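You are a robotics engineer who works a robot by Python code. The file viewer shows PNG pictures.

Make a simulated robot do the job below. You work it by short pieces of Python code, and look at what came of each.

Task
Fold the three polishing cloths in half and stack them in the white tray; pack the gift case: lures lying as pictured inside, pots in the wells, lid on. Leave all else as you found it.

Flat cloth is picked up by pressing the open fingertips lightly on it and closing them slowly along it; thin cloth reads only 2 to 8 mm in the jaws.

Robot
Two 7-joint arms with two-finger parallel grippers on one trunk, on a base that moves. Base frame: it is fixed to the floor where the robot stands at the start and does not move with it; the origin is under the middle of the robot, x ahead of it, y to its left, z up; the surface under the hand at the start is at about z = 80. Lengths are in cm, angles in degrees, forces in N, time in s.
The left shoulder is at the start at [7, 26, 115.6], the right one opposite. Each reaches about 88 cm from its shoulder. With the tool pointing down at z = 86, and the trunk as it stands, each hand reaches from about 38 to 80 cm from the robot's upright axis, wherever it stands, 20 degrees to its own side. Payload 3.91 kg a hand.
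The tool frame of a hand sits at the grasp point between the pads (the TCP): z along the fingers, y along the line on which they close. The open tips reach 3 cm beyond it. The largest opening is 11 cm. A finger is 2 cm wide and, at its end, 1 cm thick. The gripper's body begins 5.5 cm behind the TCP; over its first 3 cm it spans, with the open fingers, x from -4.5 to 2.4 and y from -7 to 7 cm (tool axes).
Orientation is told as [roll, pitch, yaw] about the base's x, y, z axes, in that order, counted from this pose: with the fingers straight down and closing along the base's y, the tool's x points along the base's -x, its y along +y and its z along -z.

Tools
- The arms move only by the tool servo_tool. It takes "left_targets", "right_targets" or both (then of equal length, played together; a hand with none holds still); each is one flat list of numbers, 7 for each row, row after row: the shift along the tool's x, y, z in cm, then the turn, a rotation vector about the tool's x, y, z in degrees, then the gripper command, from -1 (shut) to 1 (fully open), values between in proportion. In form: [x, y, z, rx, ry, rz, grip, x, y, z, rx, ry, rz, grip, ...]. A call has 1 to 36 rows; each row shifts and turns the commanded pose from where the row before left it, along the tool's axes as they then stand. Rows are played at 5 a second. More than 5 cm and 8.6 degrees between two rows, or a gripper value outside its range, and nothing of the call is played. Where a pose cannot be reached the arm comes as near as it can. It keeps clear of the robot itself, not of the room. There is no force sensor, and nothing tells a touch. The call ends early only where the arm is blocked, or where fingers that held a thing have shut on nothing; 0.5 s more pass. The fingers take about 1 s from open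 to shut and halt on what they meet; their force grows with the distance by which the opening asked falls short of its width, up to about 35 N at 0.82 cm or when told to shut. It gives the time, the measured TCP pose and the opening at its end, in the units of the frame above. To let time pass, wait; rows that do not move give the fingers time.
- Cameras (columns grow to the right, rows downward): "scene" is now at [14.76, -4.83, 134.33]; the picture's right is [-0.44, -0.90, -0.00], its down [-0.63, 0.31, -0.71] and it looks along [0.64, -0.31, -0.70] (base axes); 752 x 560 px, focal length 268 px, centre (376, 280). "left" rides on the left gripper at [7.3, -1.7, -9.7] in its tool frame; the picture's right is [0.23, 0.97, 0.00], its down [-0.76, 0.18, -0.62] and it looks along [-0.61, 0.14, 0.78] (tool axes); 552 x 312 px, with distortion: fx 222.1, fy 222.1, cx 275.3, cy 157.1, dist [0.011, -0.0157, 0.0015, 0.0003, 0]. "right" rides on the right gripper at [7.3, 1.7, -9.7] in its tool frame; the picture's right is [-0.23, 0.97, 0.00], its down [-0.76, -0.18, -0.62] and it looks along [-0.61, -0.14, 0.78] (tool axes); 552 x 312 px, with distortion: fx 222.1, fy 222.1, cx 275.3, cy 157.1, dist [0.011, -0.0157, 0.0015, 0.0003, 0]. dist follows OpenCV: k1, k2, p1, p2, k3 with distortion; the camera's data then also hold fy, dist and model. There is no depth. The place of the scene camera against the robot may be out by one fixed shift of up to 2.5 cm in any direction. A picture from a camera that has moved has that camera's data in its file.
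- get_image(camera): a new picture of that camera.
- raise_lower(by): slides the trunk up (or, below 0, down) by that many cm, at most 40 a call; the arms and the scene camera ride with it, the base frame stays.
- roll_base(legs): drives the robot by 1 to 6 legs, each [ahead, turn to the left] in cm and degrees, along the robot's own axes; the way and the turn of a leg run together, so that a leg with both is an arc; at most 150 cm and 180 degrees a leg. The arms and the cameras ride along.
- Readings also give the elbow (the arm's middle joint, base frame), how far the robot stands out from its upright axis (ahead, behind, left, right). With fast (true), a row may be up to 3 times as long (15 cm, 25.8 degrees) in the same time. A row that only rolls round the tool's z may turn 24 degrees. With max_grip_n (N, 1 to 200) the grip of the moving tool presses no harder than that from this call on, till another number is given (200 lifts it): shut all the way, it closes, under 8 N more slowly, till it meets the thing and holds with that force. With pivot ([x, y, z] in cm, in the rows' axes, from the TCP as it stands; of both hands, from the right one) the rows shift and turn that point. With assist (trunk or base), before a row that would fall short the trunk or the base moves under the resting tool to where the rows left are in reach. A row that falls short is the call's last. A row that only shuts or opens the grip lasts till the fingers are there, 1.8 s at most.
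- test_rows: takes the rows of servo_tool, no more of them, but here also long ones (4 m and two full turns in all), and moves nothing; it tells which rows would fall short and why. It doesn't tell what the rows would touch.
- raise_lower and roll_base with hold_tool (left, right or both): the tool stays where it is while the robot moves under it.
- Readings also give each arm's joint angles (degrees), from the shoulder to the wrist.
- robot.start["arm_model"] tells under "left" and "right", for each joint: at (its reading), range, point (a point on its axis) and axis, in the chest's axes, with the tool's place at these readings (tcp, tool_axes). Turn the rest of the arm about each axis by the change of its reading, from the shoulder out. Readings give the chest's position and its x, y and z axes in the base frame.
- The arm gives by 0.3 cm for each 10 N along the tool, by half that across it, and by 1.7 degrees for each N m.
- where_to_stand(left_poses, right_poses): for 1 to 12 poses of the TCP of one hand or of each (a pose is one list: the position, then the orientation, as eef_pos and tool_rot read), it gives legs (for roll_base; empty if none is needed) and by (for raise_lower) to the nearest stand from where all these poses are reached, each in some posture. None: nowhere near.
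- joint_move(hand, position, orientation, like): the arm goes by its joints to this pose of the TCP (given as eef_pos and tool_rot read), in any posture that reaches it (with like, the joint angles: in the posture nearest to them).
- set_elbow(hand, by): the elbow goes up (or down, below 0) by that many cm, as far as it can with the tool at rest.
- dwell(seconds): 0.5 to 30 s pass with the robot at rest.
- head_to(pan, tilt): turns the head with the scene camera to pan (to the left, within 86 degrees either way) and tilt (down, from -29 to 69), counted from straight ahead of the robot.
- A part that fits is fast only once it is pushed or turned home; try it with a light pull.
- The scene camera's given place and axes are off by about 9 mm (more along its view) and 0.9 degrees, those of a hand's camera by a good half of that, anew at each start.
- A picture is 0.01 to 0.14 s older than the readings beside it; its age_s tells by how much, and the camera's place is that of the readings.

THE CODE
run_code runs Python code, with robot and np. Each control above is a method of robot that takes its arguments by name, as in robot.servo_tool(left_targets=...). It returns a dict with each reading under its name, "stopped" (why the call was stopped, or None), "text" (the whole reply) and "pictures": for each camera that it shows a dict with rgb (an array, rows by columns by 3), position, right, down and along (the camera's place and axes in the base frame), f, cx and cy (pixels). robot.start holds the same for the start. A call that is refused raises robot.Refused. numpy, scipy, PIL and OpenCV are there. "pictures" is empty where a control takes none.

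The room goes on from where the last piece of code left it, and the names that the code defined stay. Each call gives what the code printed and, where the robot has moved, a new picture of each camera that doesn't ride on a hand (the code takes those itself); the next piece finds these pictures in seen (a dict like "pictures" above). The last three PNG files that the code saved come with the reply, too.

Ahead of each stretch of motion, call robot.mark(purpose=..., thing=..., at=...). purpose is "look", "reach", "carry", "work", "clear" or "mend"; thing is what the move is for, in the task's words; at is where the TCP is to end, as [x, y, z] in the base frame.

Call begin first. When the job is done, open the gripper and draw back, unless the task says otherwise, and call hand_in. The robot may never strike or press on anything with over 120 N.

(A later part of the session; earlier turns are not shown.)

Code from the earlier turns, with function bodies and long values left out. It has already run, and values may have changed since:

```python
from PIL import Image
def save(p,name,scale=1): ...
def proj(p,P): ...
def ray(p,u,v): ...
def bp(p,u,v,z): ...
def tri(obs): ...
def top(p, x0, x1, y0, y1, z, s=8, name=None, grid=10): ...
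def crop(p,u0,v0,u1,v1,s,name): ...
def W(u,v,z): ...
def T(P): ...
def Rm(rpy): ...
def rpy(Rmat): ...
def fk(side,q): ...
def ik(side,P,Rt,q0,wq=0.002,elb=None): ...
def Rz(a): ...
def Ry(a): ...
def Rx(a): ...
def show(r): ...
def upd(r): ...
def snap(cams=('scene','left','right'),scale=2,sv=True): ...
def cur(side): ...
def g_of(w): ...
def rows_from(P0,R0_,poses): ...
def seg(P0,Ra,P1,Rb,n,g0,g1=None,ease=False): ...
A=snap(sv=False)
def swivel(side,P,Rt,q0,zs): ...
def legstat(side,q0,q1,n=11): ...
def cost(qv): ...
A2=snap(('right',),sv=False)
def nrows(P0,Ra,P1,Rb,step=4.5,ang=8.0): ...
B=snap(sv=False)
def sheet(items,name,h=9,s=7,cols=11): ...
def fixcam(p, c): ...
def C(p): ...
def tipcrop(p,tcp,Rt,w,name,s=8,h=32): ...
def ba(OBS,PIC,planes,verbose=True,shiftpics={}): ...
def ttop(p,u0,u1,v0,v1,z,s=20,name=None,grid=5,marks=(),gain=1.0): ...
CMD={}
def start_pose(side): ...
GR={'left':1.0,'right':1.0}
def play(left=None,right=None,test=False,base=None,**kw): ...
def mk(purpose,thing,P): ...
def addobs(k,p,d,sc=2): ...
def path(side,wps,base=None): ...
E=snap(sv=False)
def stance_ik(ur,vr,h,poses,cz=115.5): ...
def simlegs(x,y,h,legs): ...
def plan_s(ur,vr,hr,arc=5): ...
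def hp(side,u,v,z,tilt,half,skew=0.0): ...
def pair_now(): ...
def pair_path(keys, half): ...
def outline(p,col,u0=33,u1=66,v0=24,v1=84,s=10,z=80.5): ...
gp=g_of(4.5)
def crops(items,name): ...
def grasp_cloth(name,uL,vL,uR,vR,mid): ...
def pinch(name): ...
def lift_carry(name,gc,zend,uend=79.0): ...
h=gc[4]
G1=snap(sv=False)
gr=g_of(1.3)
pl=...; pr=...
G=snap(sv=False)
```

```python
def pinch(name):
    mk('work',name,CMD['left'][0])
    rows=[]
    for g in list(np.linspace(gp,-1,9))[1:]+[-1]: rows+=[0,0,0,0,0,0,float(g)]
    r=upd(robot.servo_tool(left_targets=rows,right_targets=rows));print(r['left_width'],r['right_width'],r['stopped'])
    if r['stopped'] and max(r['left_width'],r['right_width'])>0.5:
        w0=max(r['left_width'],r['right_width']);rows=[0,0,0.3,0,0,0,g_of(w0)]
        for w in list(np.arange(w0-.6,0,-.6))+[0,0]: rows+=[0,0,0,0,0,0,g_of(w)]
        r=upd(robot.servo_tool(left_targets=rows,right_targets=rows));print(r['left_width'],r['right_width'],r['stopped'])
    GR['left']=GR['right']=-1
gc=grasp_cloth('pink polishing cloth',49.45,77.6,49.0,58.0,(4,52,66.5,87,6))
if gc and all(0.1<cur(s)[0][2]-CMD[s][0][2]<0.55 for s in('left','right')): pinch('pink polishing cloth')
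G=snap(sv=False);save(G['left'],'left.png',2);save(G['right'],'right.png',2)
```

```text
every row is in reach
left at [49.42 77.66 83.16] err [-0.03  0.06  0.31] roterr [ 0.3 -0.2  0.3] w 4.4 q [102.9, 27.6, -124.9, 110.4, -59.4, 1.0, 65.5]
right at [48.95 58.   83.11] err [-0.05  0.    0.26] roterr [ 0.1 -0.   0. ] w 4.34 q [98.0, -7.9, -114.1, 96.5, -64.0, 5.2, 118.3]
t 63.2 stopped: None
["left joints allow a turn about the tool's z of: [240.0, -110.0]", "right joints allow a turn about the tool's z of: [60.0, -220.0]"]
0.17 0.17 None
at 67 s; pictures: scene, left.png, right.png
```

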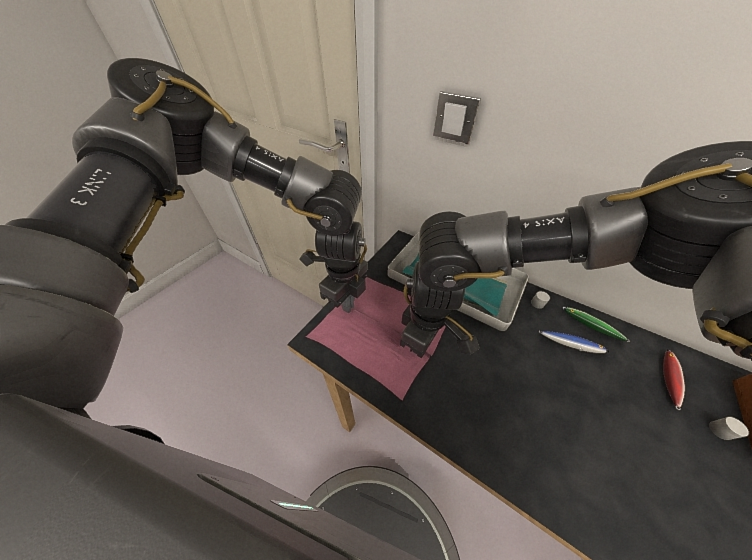

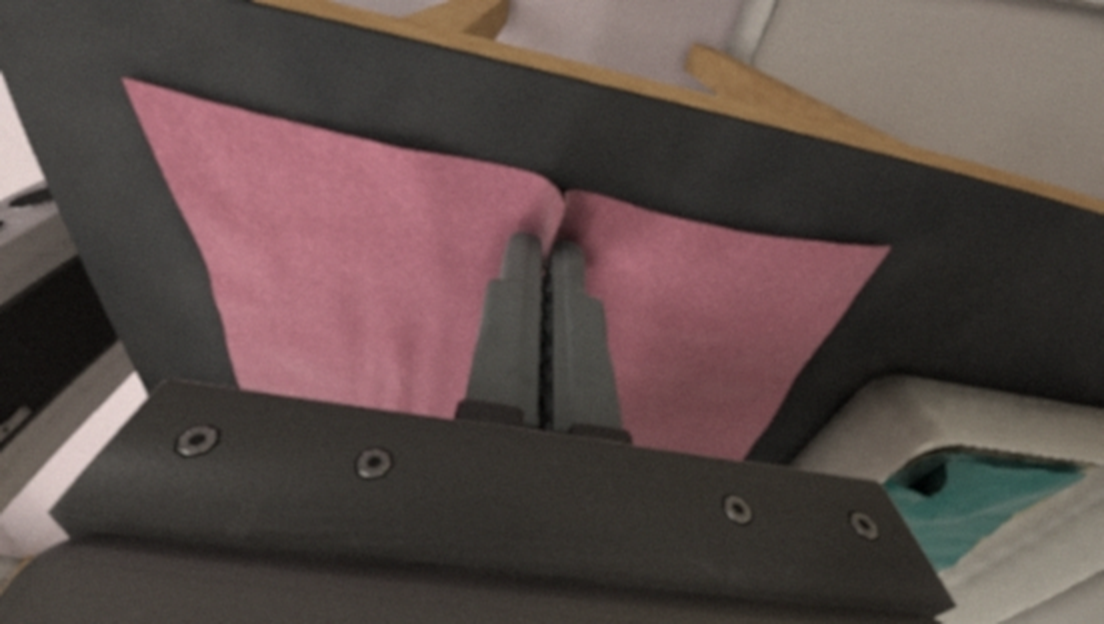

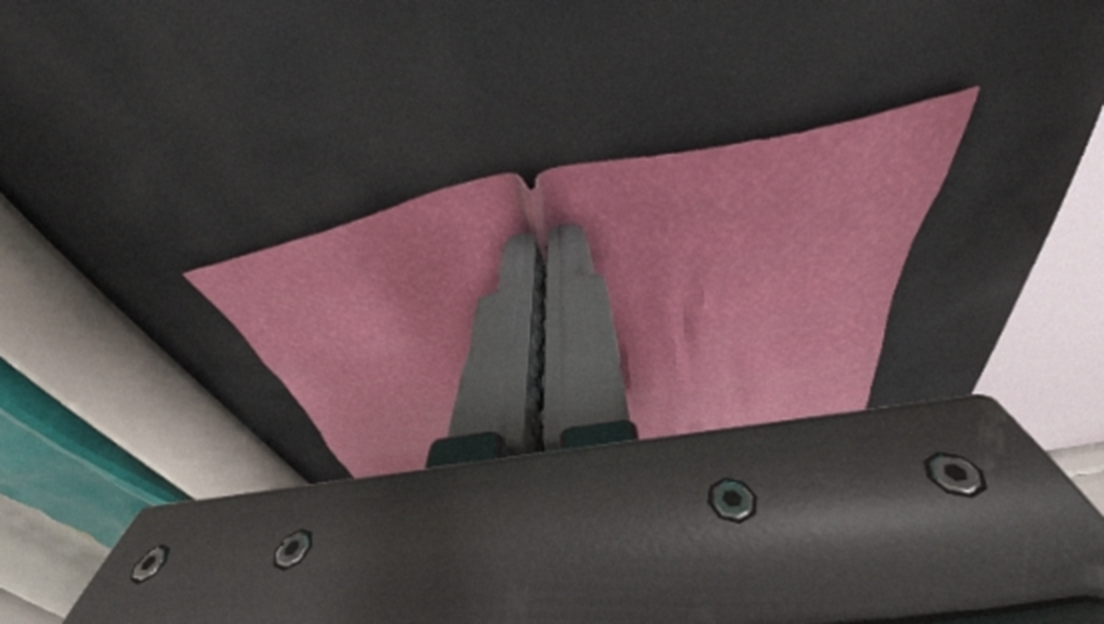

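```python
lift_carry('pink polishing cloth',gc,93.6,78.6)
G=snap(sv=False);save(G['left'],'left.png',2);save(G['right'],'right.png',2);crop(G['scene'],350,170,600,370,5,'c1.png')
```

```text
every row is in reach
left at [77.3  69.32 95.9 ] err [0.03 0.02 0.01] roterr [0.1 0.1 0. ] w 0.17 q [107.0, 4.5, -122.6, 65.4, -48.8, 4.5, 54.0]
right at [77.31 49.68 95.82] err [ 0.03 -0.02 -0.07] roterr [0.1 0.1 0. ] w 0.17 q [111.1, 3.2, -125.2, 76.6, -59.7, -1.7, 87.5]
t 72.1 stopped: None
["left joints allow a turn about the tool's z of: [240.0, -160.0]", "right joints allow a turn about the tool's z of: [100.0, -270.0]"]
at 72 s; pictures: scene, left.png, right.png, c1.png
```

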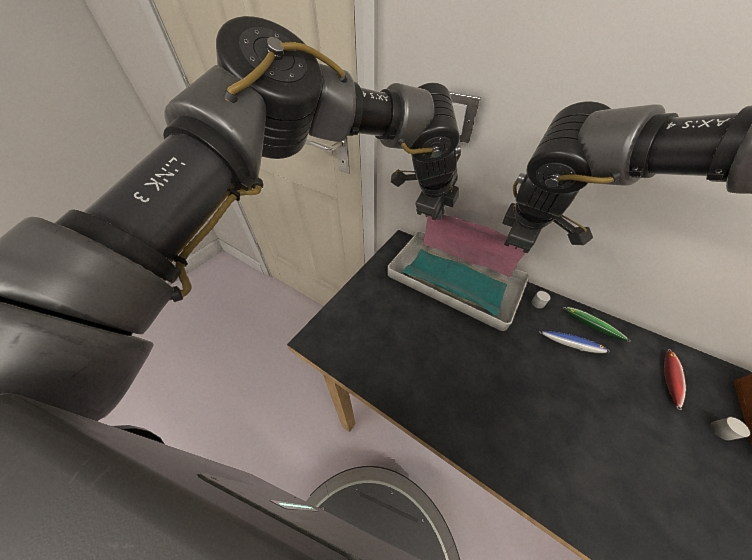

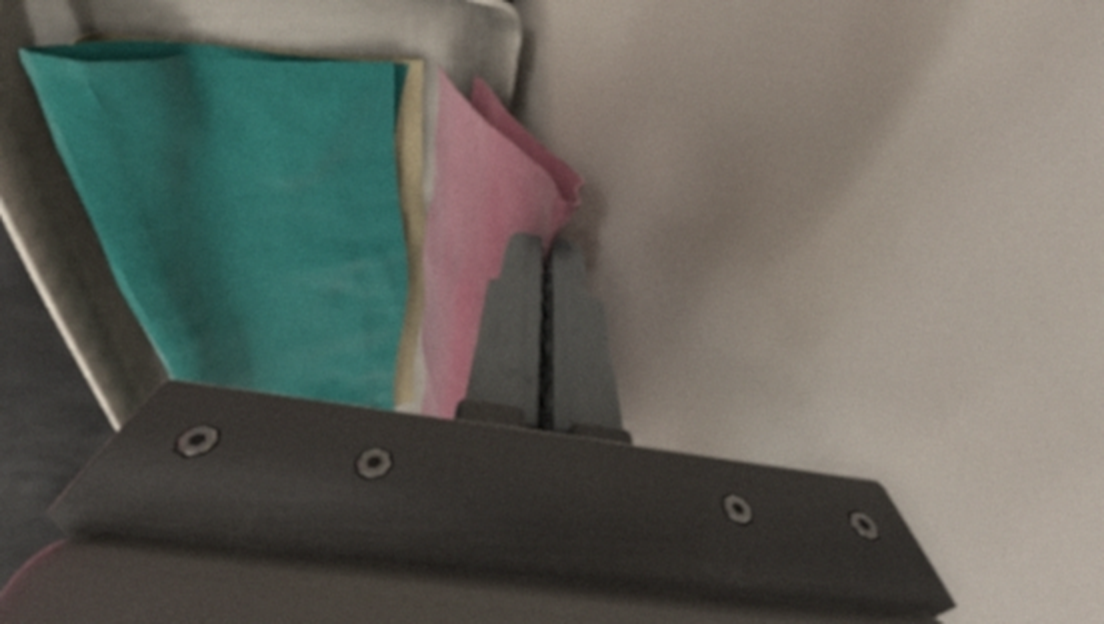

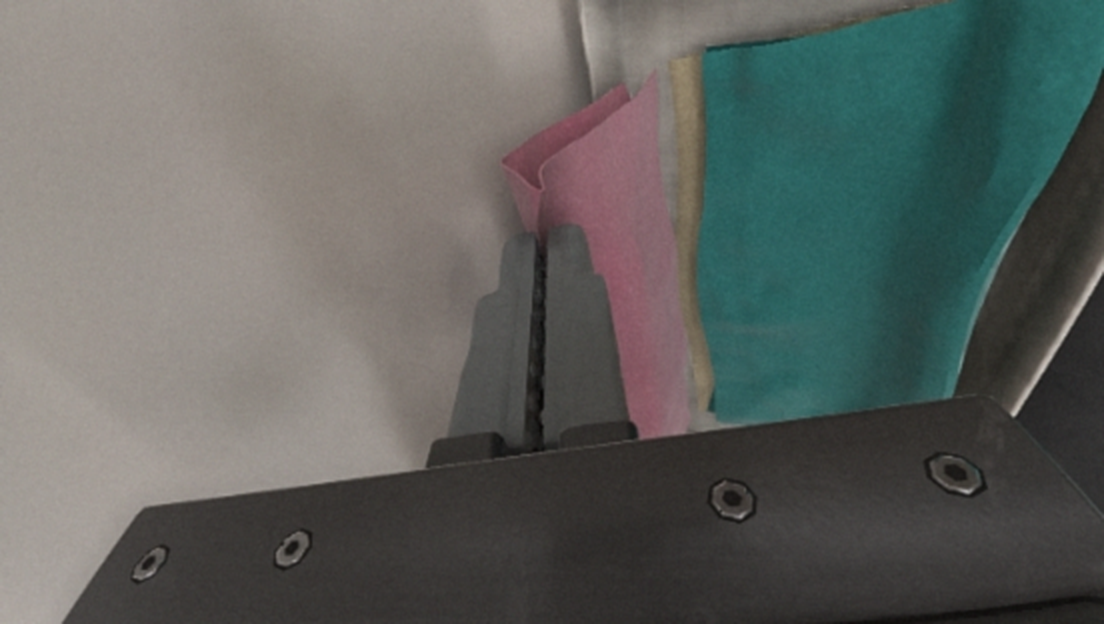

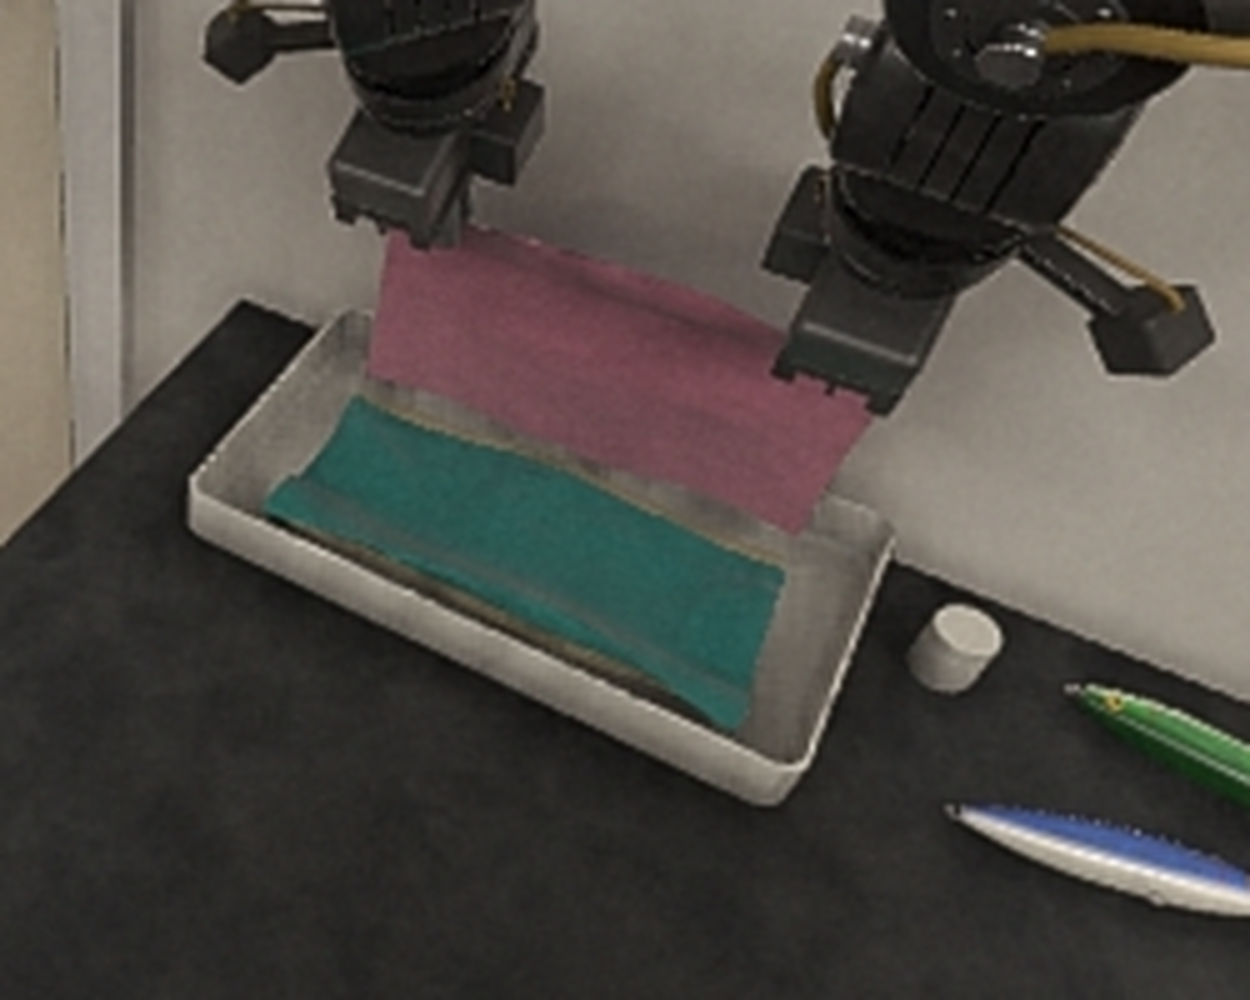

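```python
Gs,Gl,Gr=C(G['scene']),C(G['left']),C(G['right'])
for ob in ([(Gs,402.7,271.1),(Gl,9.3,24.3)],[(Gs,423.3,244.6),(Gl,220.3,33.5)],[(Gs,420.9,248.7),(Gl,200,31.5)]):
    x,e=tri(ob);print(np.round(T(x),1),e)
h=gc[4]
pl,pr=pair_path([(0,78.6,59.5,93.6,30,0,-1),(2,77.0,59.5,92.4,30,0,-1),(5,73.9,59.5,89.3,31,0,-1),(8,70.7,59.5,86.2,33,0,-1),(11,68.0,59.5,84.3,35,0,-1),(14,66.7,59.5,83.5,35,0,-1)],h)
mk('carry','pink polishing cloth',pl[-1][0])
if play(pl,pr,test=True): play(pl,pr)
G1=snap(sv=False);crops([(G1['left'],(230,70,380,160),5,1.9),(G1['right'],(170,55,320,145),5,1.9)],'c1.png')
```

```text
[65.6 71.5 82.7] [array([-0.5,  0. ]), array([1.9, 2.1])]
[79.3 72.  81.6] [array([-0.3,  0.1]), array([0.5, 0.8])]
[77.5 71.9 81.4] [array([-0.3,  0.1]), array([0.7, 1. ])]
every row is in reach
left at [65.19 69.28 85.66] err [ 0.01 -0.02 -0.01] roterr [-0.1 -0.3  0.1] w 0.17 q [100.8, 15.6, -124.3, 100.6, -44.7, -28.3, 67.5]
right at [65.19 49.75 85.69] err [0.01 0.05 0.02] roterr [ 0.1 -0.1 -0. ] w 0.17 q [103.5, -1.0, -126.5, 101.6, -66.3, -25.6, 116.1]
t 75.9 stopped: None
["left joints allow a turn about the tool's z of: [250.0, -120.0]", "right joints allow a turn about the tool's z of: [60.0, -290.0]"]
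at 76 s; pictures: scene, c1.png
```

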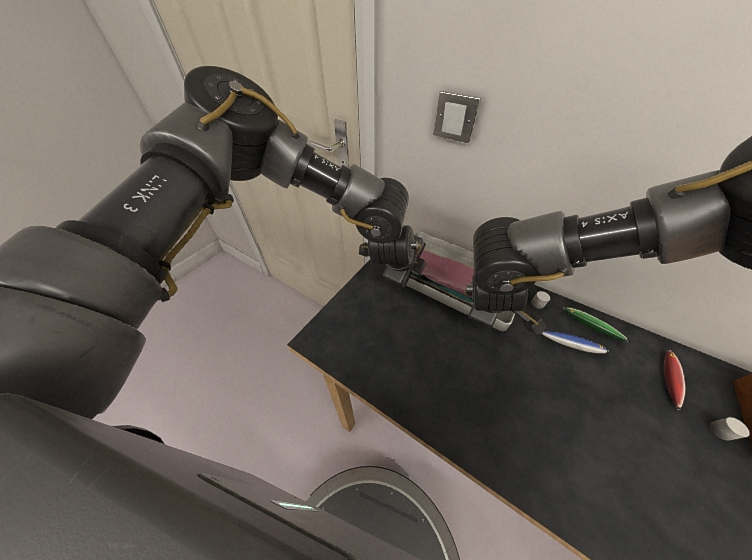

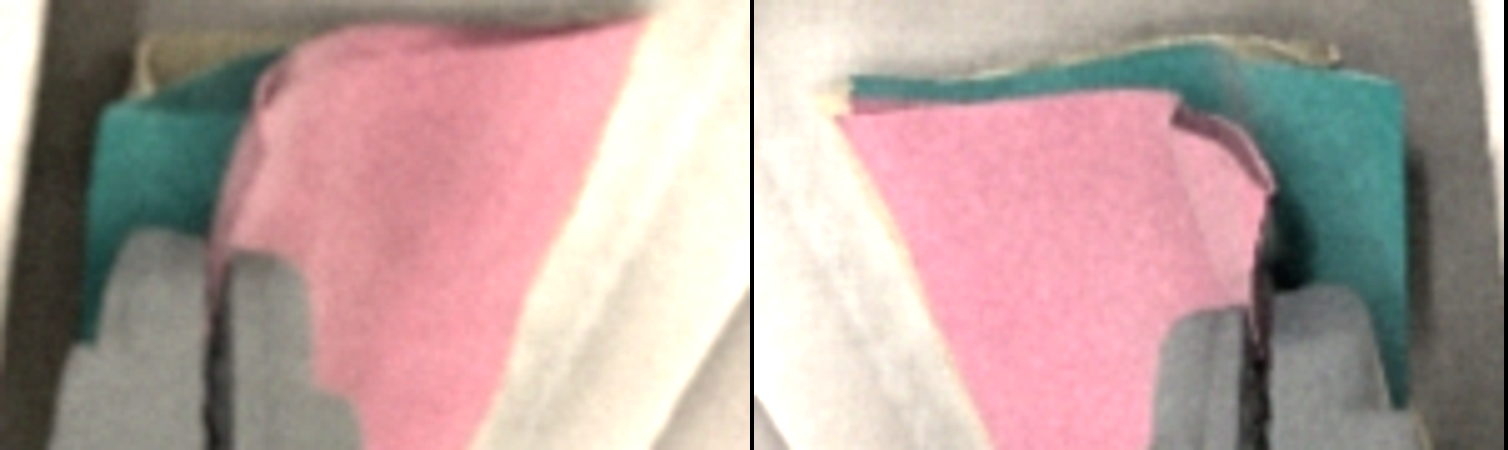

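```python
gr=g_of(1.4)
pl,pr=pair_path([(0,66.7,59.5,83.5,35,0,-1),(1,66.7,59.5,83.55,35,0,gr),(3,66.6,59.5,83.7,35,0,gr),(6,65.0,59.5,86.8,30,0,gr),(8,62.5,59.5,90,25,0,g_of(2.5))],h)
mk('clear','pink polishing cloth',pl[-1][0])
if play(pl,pr,test=True): play(pl,pr)
G=snap(sv=False);save(G['left'],'left.png',2);save(G['right'],'right.png',2)
Image.fromarray(np.vstack([ttop(p,62,84,42,78,81.5,24,gain=1.5) for p in (G['left'],G['right'])])).save('c2.png')
```

```text
every row is in reach
left at [61.3  69.34 92.4 ] err [-0.08  0.04 -0.  ] roterr [-0.1 -0.2  0.1] w 2.49 q [111.0, 16.8, -120.6, 106.7, -54.7, -11.7, 74.7]
right at [61.32 49.65 92.52] err [-0.06 -0.05  0.12] roterr [-0.3  0.1  0. ] w 2.49 q [111.9, 2.8, -117.9, 108.0, -69.6, -9.4, 116.1]
t 78.0 stopped: None
["left joints allow a turn about the tool's z of: [250.0, -100.0]", "right joints allow a turn about the tool's z of: [60.0, -290.0]"]
at 78 s; pictures: scene, left.png, right.png, c2.png
```

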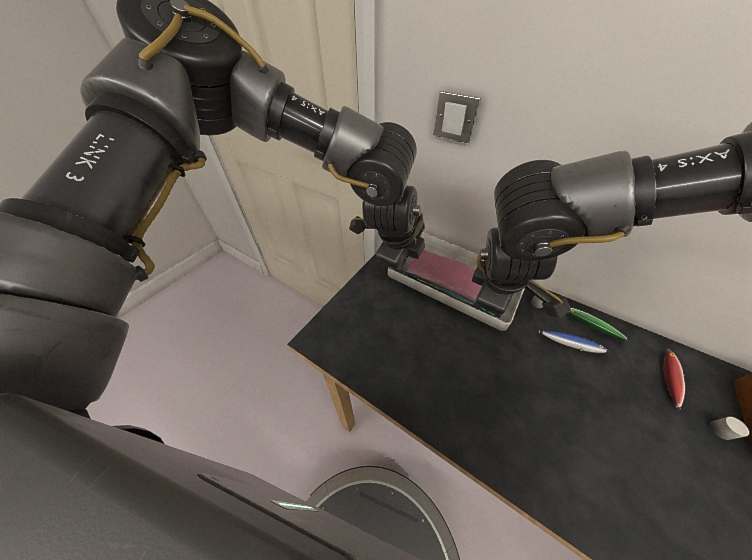

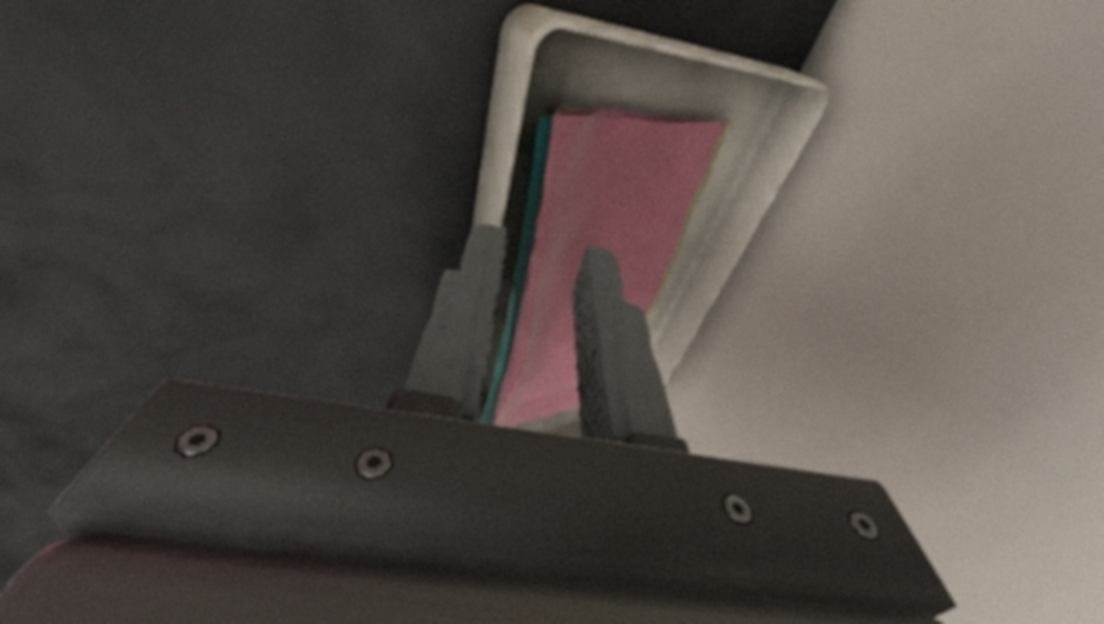

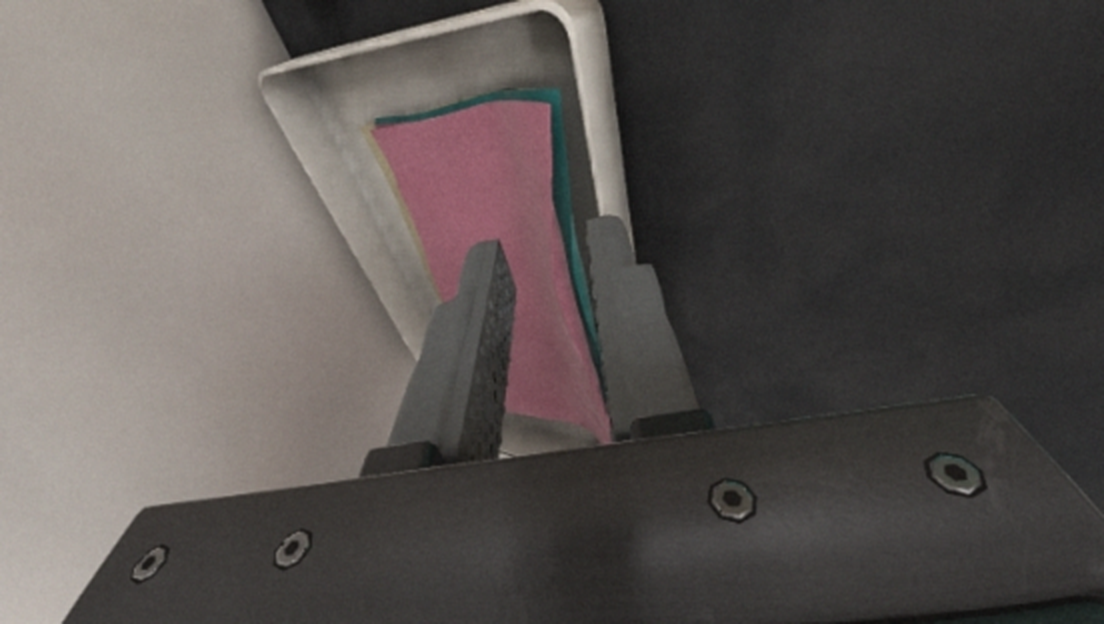

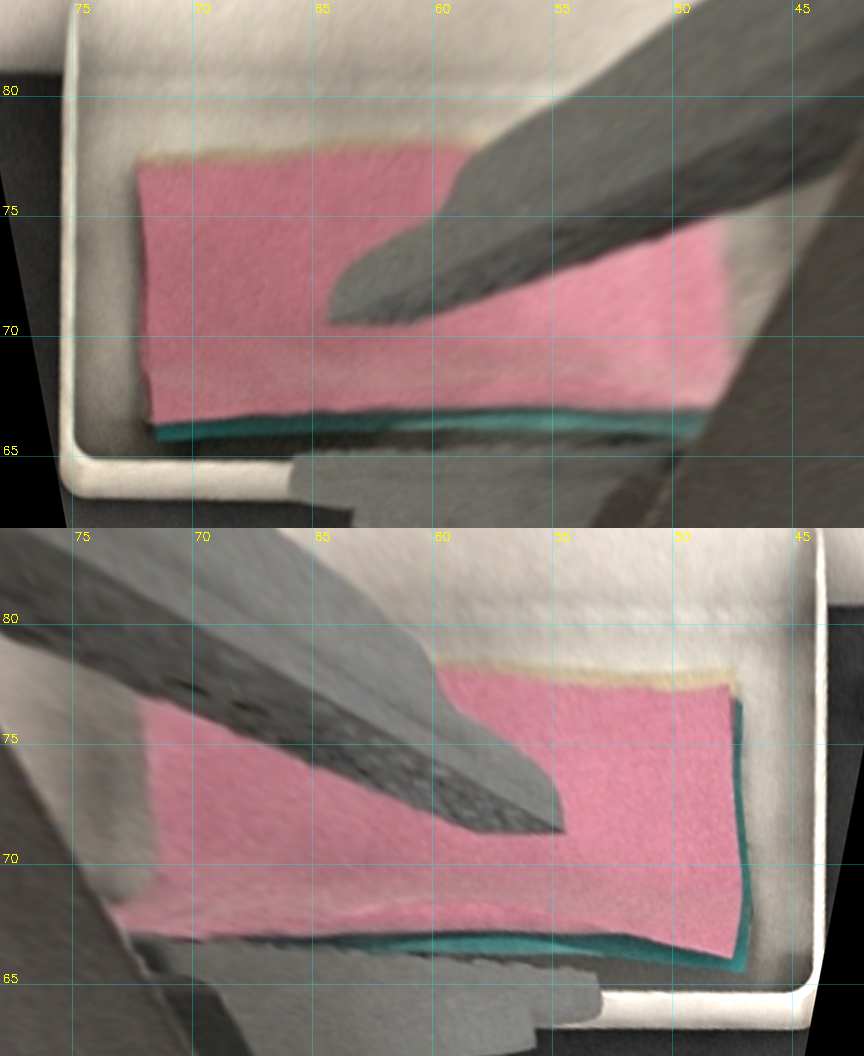

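```python
Gs,Gl,Gr=C(G['scene']),C(G['left']),C(G['right'])
crop(G['scene'],380,235,530,335,8,'c1.png')
# edge of the pink fold, seen from two sides: height at which both agree
for z in (81.5,82.5,83,83.5,84,84.5):
    row=[]
    for p in (G['left'],G['right'],G['scene']):
        m,U,V=outline(p,'pink',60,84,42,78,20,z)
        row.append([round(float(U[m[:,np.argmin(abs(V-v))]].min()),1) if m[:,np.argmin(abs(V-v))].any() else None for v in (67,60,56)])
    print(z,row)
```

```text
81.5 [[66.9, 67.2, 67.3], [67.3, 67.4, 67.4], [67.7, 67.9, 67.9]]
82.5 [[66.3, 66.6, 66.7], [66.6, 66.8, 66.8], [66.9, 67.0, 67.0]]
83 [[66.0, 66.3, 66.3], [66.2, 66.5, 66.5], [66.4, 66.6, 66.5]]
83.5 [[65.8, 66.0, 66.0], [65.8, 66.2, 66.2], [66.0, 66.1, 66.1]]
84 [[65.5, 65.7, 65.7], [65.7, 65.8, 65.9], [65.6, 65.7, 65.7]]
84.5 [[65.2, 65.5, 65.4], [65.6, 65.5, 65.5], [65.1, 65.3, 65.2]]
at 78 s; pictures: c1.png
```

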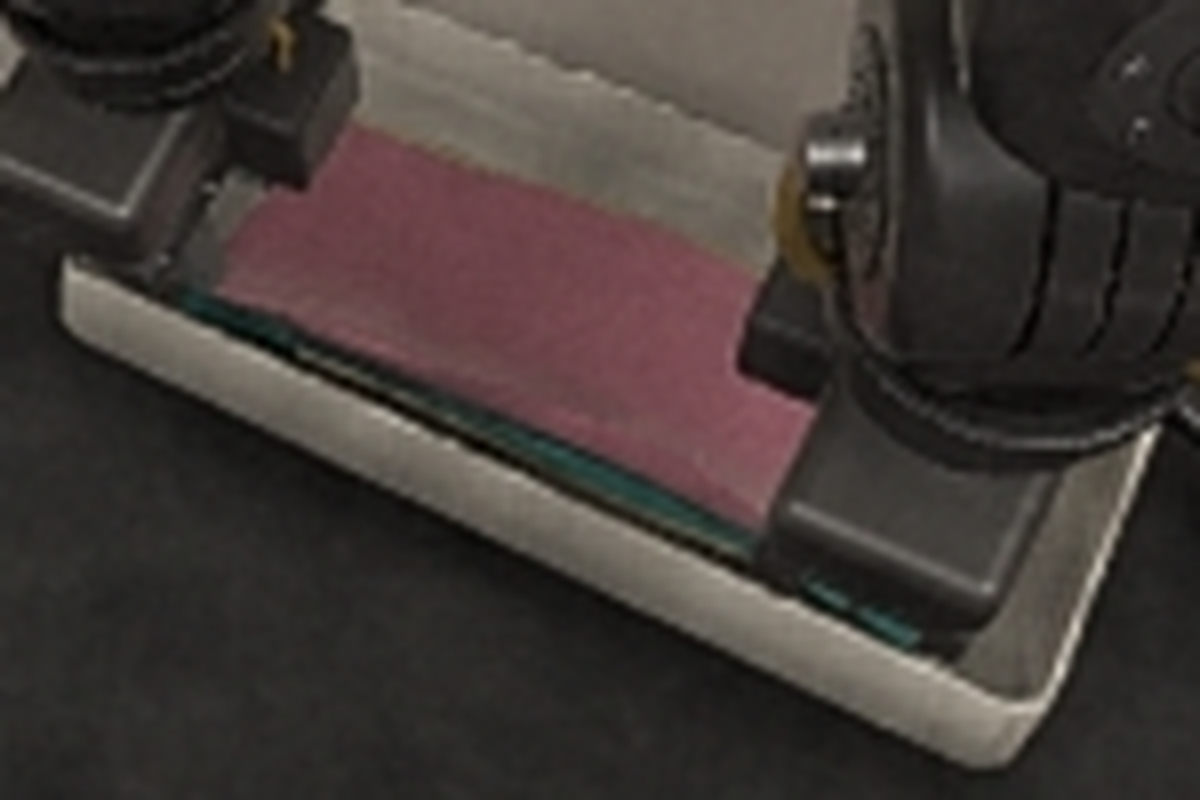

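```python
Image.fromarray(np.hstack([ttop(p,60,84,0,44,81.4,16,gain=1.3) for p in (G['scene'],E['left'])])).save('c1.png')
Image.fromarray(np.hstack([ttop(p,58,84,-27,8,81.4,20,gain=1.3) for p in (A['scene'],A2['right'])])).save('c2.png')
crops([(G['scene'],(530,290,750,445),6,1.3)],'c3.png')
```

```text
at 78 s; pictures: c1.png, c2.png, c3.png
```

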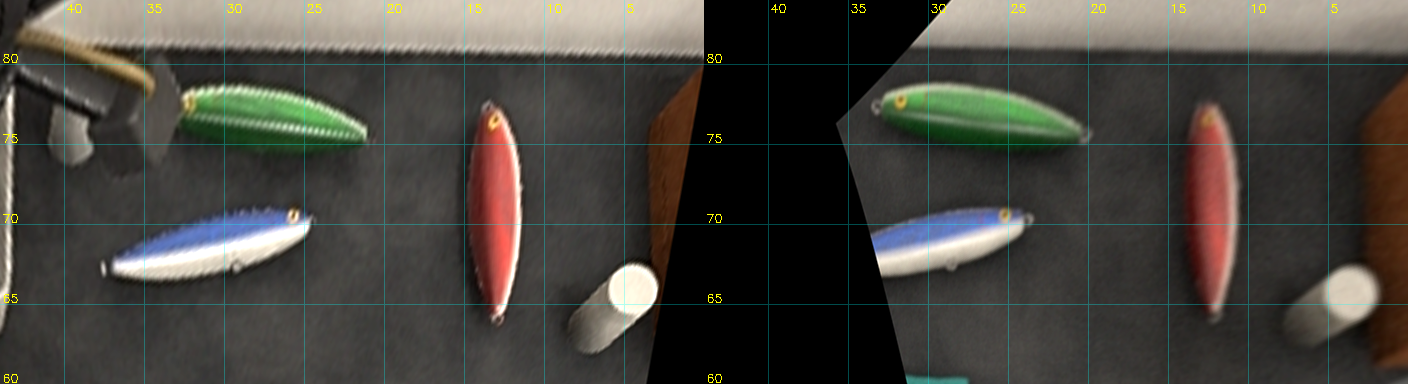

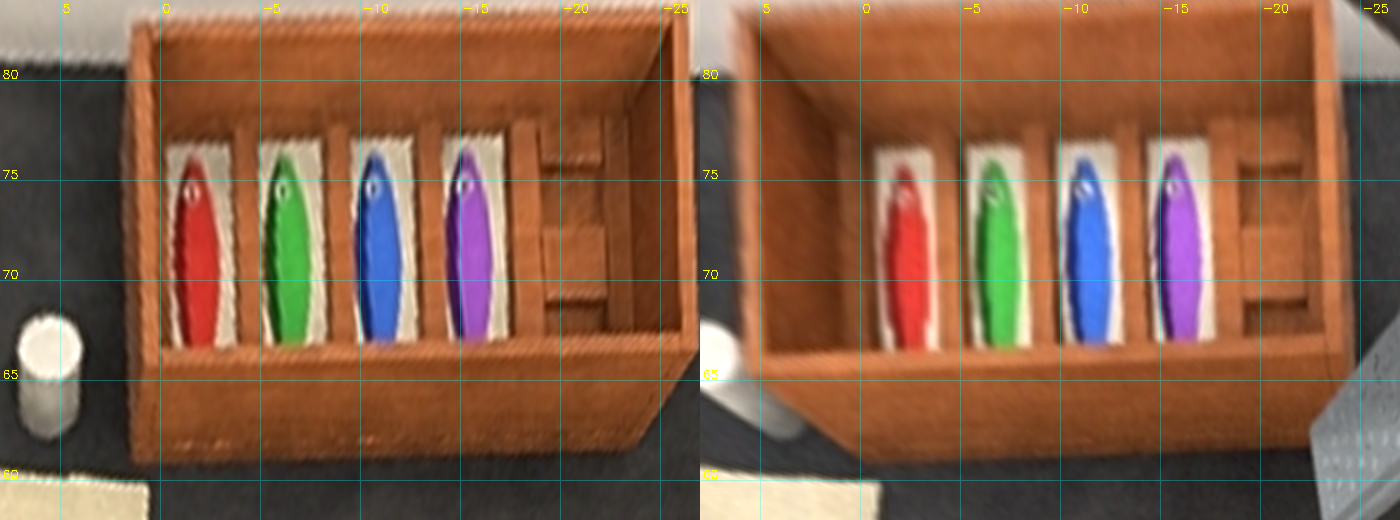

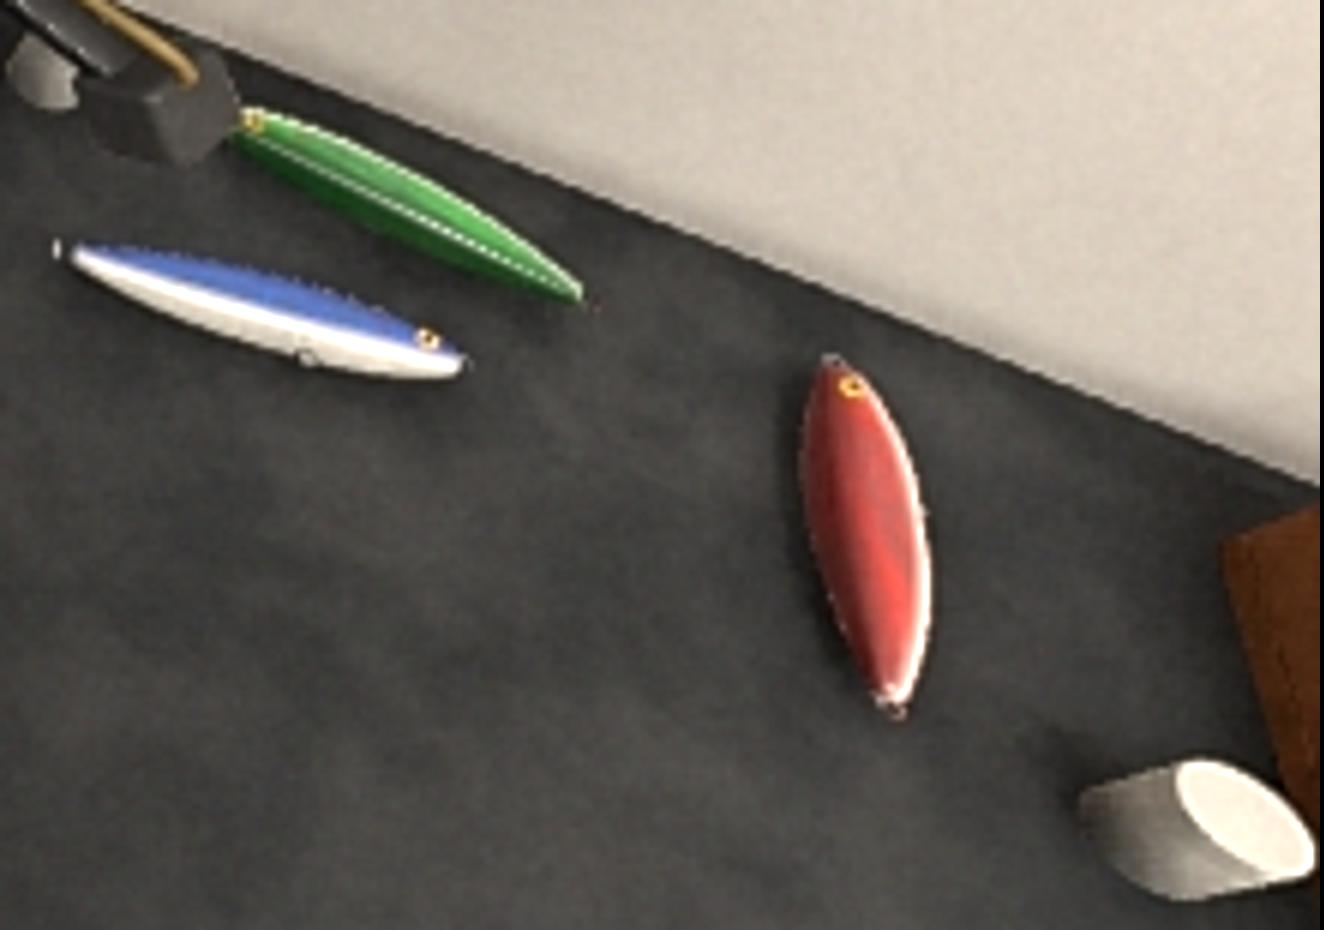

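```python
def tool_bp(p,u,v,axis=0,val=0.96):
    q=C(p);d=p['R'].T@ray(q,u,v);o=p['R'].T@(q['position']-p['tcp'])
    return o+d*(val-o[axis])/d[axis]
p=G['right']
for n,uv in [('tip in',(590,220)),('tip out',(622,217)),('step lo',(636,265)),('step hi',(652,265)),('base out',(697,410)),('base in',(612,440))]:
    print(n,np.round(tool_bp(p,uv[0]/2-.25,uv[1]/2-.25),2),p['w'])
crops([(G['right'],(280,95,370,225),7,1.8),(B['right'],(0,0,180,125),5,1.4)],'c1.png')
crops([(E['right'],(0,0,180,125),7,1.4)],'c2.png')
crops([(A2['right'],(180,95,335,240),7,1.4)],'c3.png')
```

```text
tip in [0.96 1.32 2.68] 2.49
tip out [0.96 2.2  2.45] 2.49
step lo [ 0.96  2.23 -0.03] 2.49
step hi [ 0.96  2.58 -0.15] 2.49
base out [ 0.96  2.54 -4.33] 2.49
base in [ 0.96  1.18 -4.67] 2.49
at 78 s; pictures: c1.png, c2.png, c3.png
```

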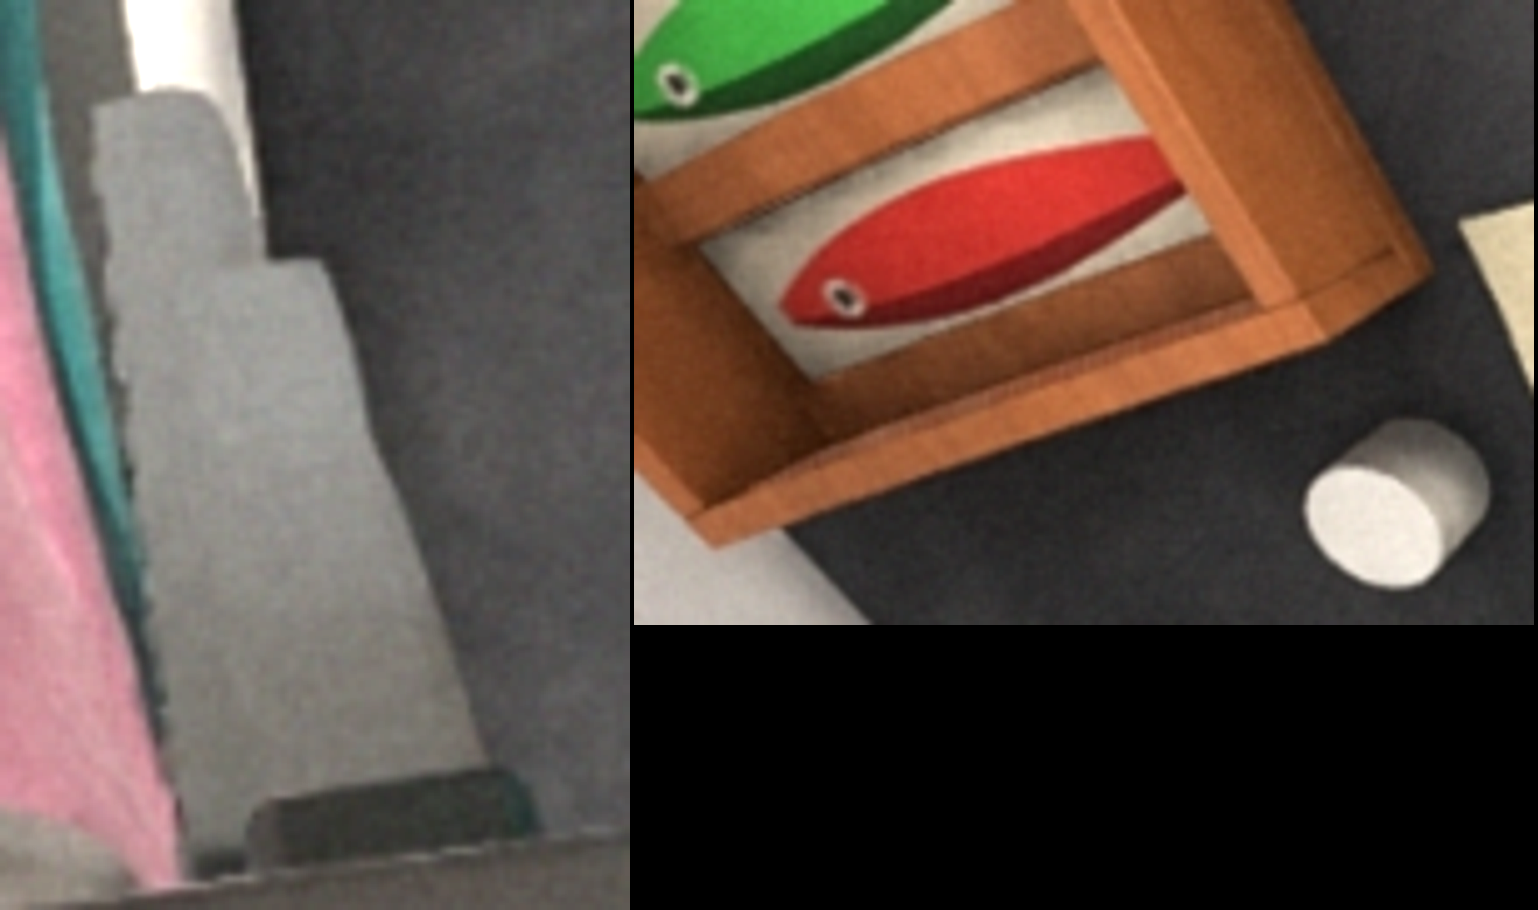

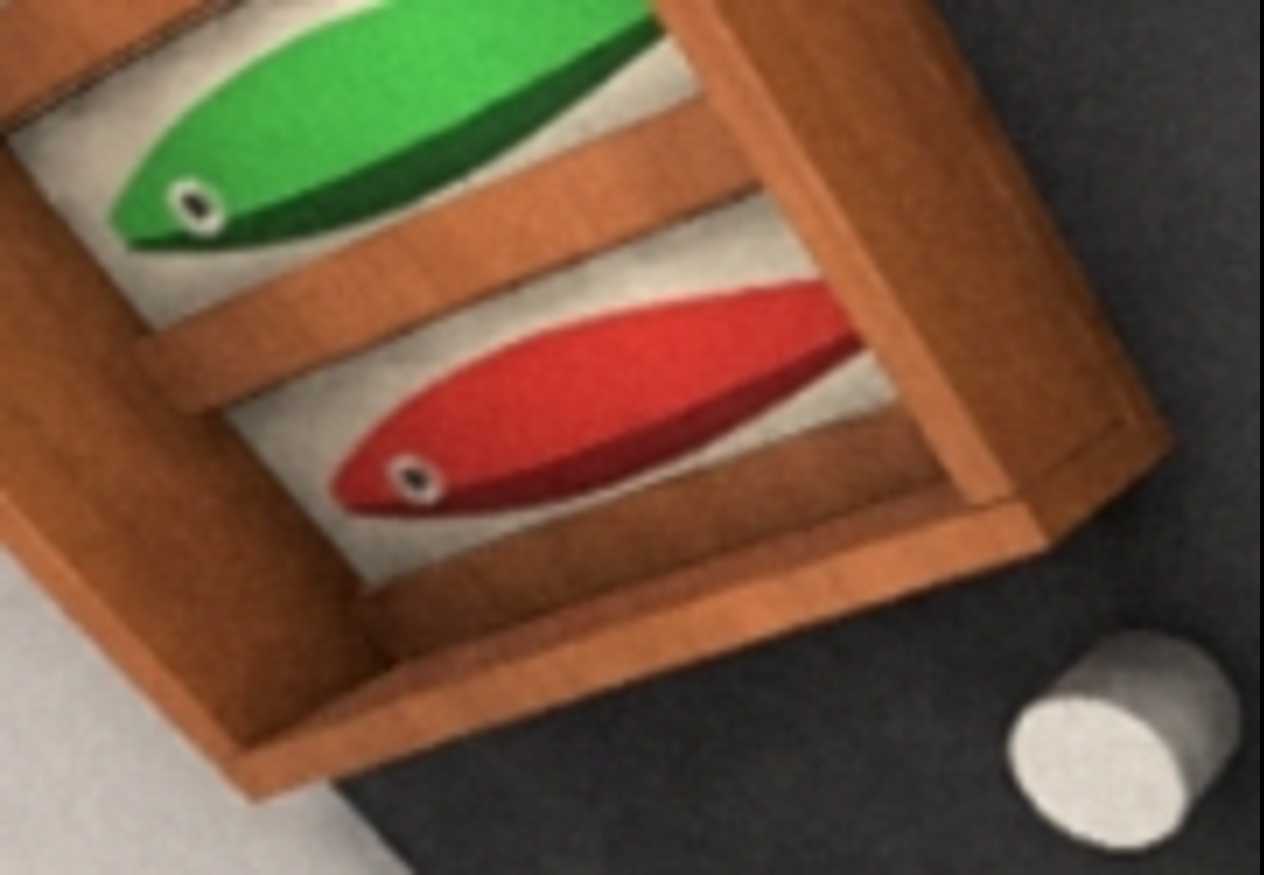

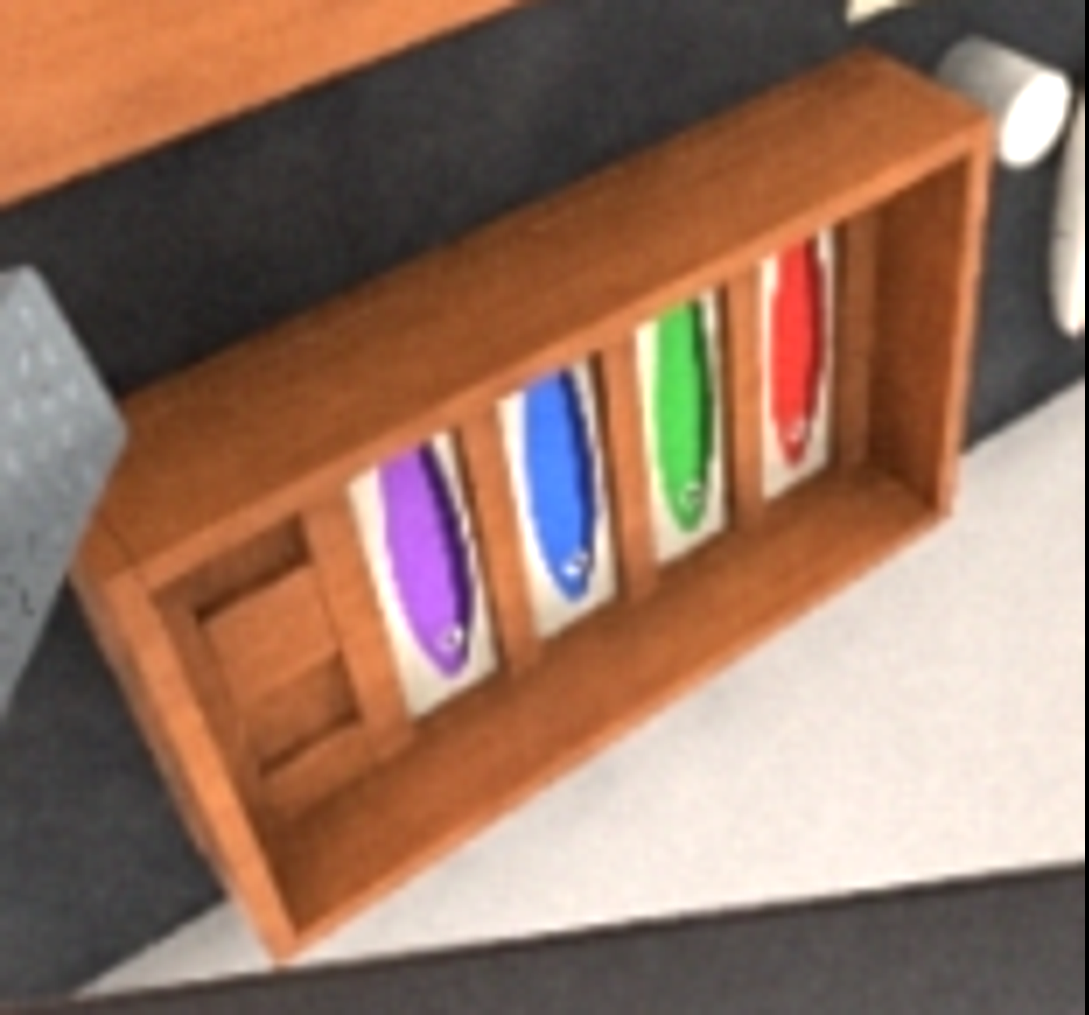

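```python
def cp(d,s,o): return {k:((u+.5)/s-.5+o[0],(v+.5)/s-.5+o[1]) for k,(u,v) in d.items()}
co={'E':(C(E['right']),cp(dict(tFL=(255,803),iFL=(240,750),tNL=(1050,548),iNL=(975,503),bNL=(1172,440),rcFL=(375,593),rcFR=(218,413),re=(413,478),ge=(195,207),rn=(330,495),gn=(110,220),pot2=(1098,772)),7,(0,0))),
 'B':(C(B['right']),cp(dict(tFL=(81,548),iFL=(74,510),tNL=(696,341),iNL=(636,307),bNL=(800,272),re=(211,297),ge=(43,85),rcFL=(181,383),rcFR=(66,243),rn=(146,310),pot2=(740,527)),5,(0,0))),
 'A2':(C(A2['right']),cp(dict(tFR=(281,967),iFR=(292,935),tFL=(950,513),tNL=(990,118),iNL=(968,152),iNR=(152,590),bNL=(865,48),re=(797,430),ge=(690,497),be=(575,567),pe=(452,638),rn=(795,465),gn=(690,532),bn=(574,603),pn=(452,677),w1FL=(358,720),w1FR=(263,777),w1NL=(340,655),w1NR=(238,715),w2FL=(308,565),w2FR=(203,620),pot2=(1033,116)),7,(180,95))),
 'As':(C(A['scene']),cp(dict(re=(787,320),ge=(883,357),be=(982,397),pe=(1088,438),rn=(794,297),gn=(888,333),bn=(987,373),pn=(1092,415),tFL=(768,205),tFR=(1373,420),iFR=(1352,427),tNR=(1390,703),iNR=(1363,674),tNL=(698,412),iNL=(714,404),bNL=(654,470),bNR=(1295,757),w1FL=(1186,458),w1FR=(1261,490),w1NR=(1261,540),w1NL=(1182,508),w2FL=(1178,567),w2FR=(1259,601),pot2=(601,355)),5,(380,220)))}
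for n in sorted({n for p,d in co.values() for n in d}):
    ob=[(p,*d[n]) for p,d in co.values() if n in d]
    if len(ob)>1:
        x,e=tri(ob);print(n,np.round(T(x),2),len(ob),np.abs(e).max())
    else: print(n,np.round(T(bp(*ob[0],85.2 if n[0]!='b' else 80.3)),2),'single')
```

```text
bNL [61.99  1.16 80.1 ] 4 0.6
bNR [ 62.67 -24.51  80.3 ] single
be [ 75.31 -10.87  80.78] 2 0.1
bn [ 77.27 -10.87  80.58] 2 0.2
ge [75.12 -6.27 80.83] 4 0.9
gn [76.81 -6.3  80.84] 3 1.6
iFL [76.45  0.9  85.66] 2 0.2
iFR [ 78.12 -23.43  84.84] 2 0.0
iNL [62.84  0.46 84.95] 4 0.9
iNR [ 63.8  -23.81  84.97] 2 0.1
pe [ 75.3  -15.42  80.88] 2 0.1
pn [ 77.29 -15.53  80.62] 2 0.1
pot2 [64.71  5.54 83.07] 4 0.8
rcFL [73.74 -0.51 84.04] 2 0.6
rcFR [75.34 -3.49 82.67] 2 0.7
re [74.86 -1.67 80.88] 4 0.6
rn [76.54 -1.73 80.93] 4 1.5
tFL [77.75  1.77 85.08] 4 1.2
tFR [ 78.78 -24.03  85.1 ] 2 0.0
tNL [61.98  1.15 85.06] 4 1.9
tNR [ 62.74 -24.52  85.2 ] single
w1FL [ 75.73 -19.04  81.54] 2 0.4
w1FR [ 75.76 -22.07  81.49] 2 0.2
w1NL [ 72.53 -19.13  81.6 ] 2 0.2
w1NR [ 72.67 -22.21  81.56] 2 0.3
w2FL [ 69.   -19.3   81.43] 2 0.0
w2FR [ 68.93 -22.26  81.53] 2 0.0
at 78 s; pictures: none, as the robot has not moved
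```

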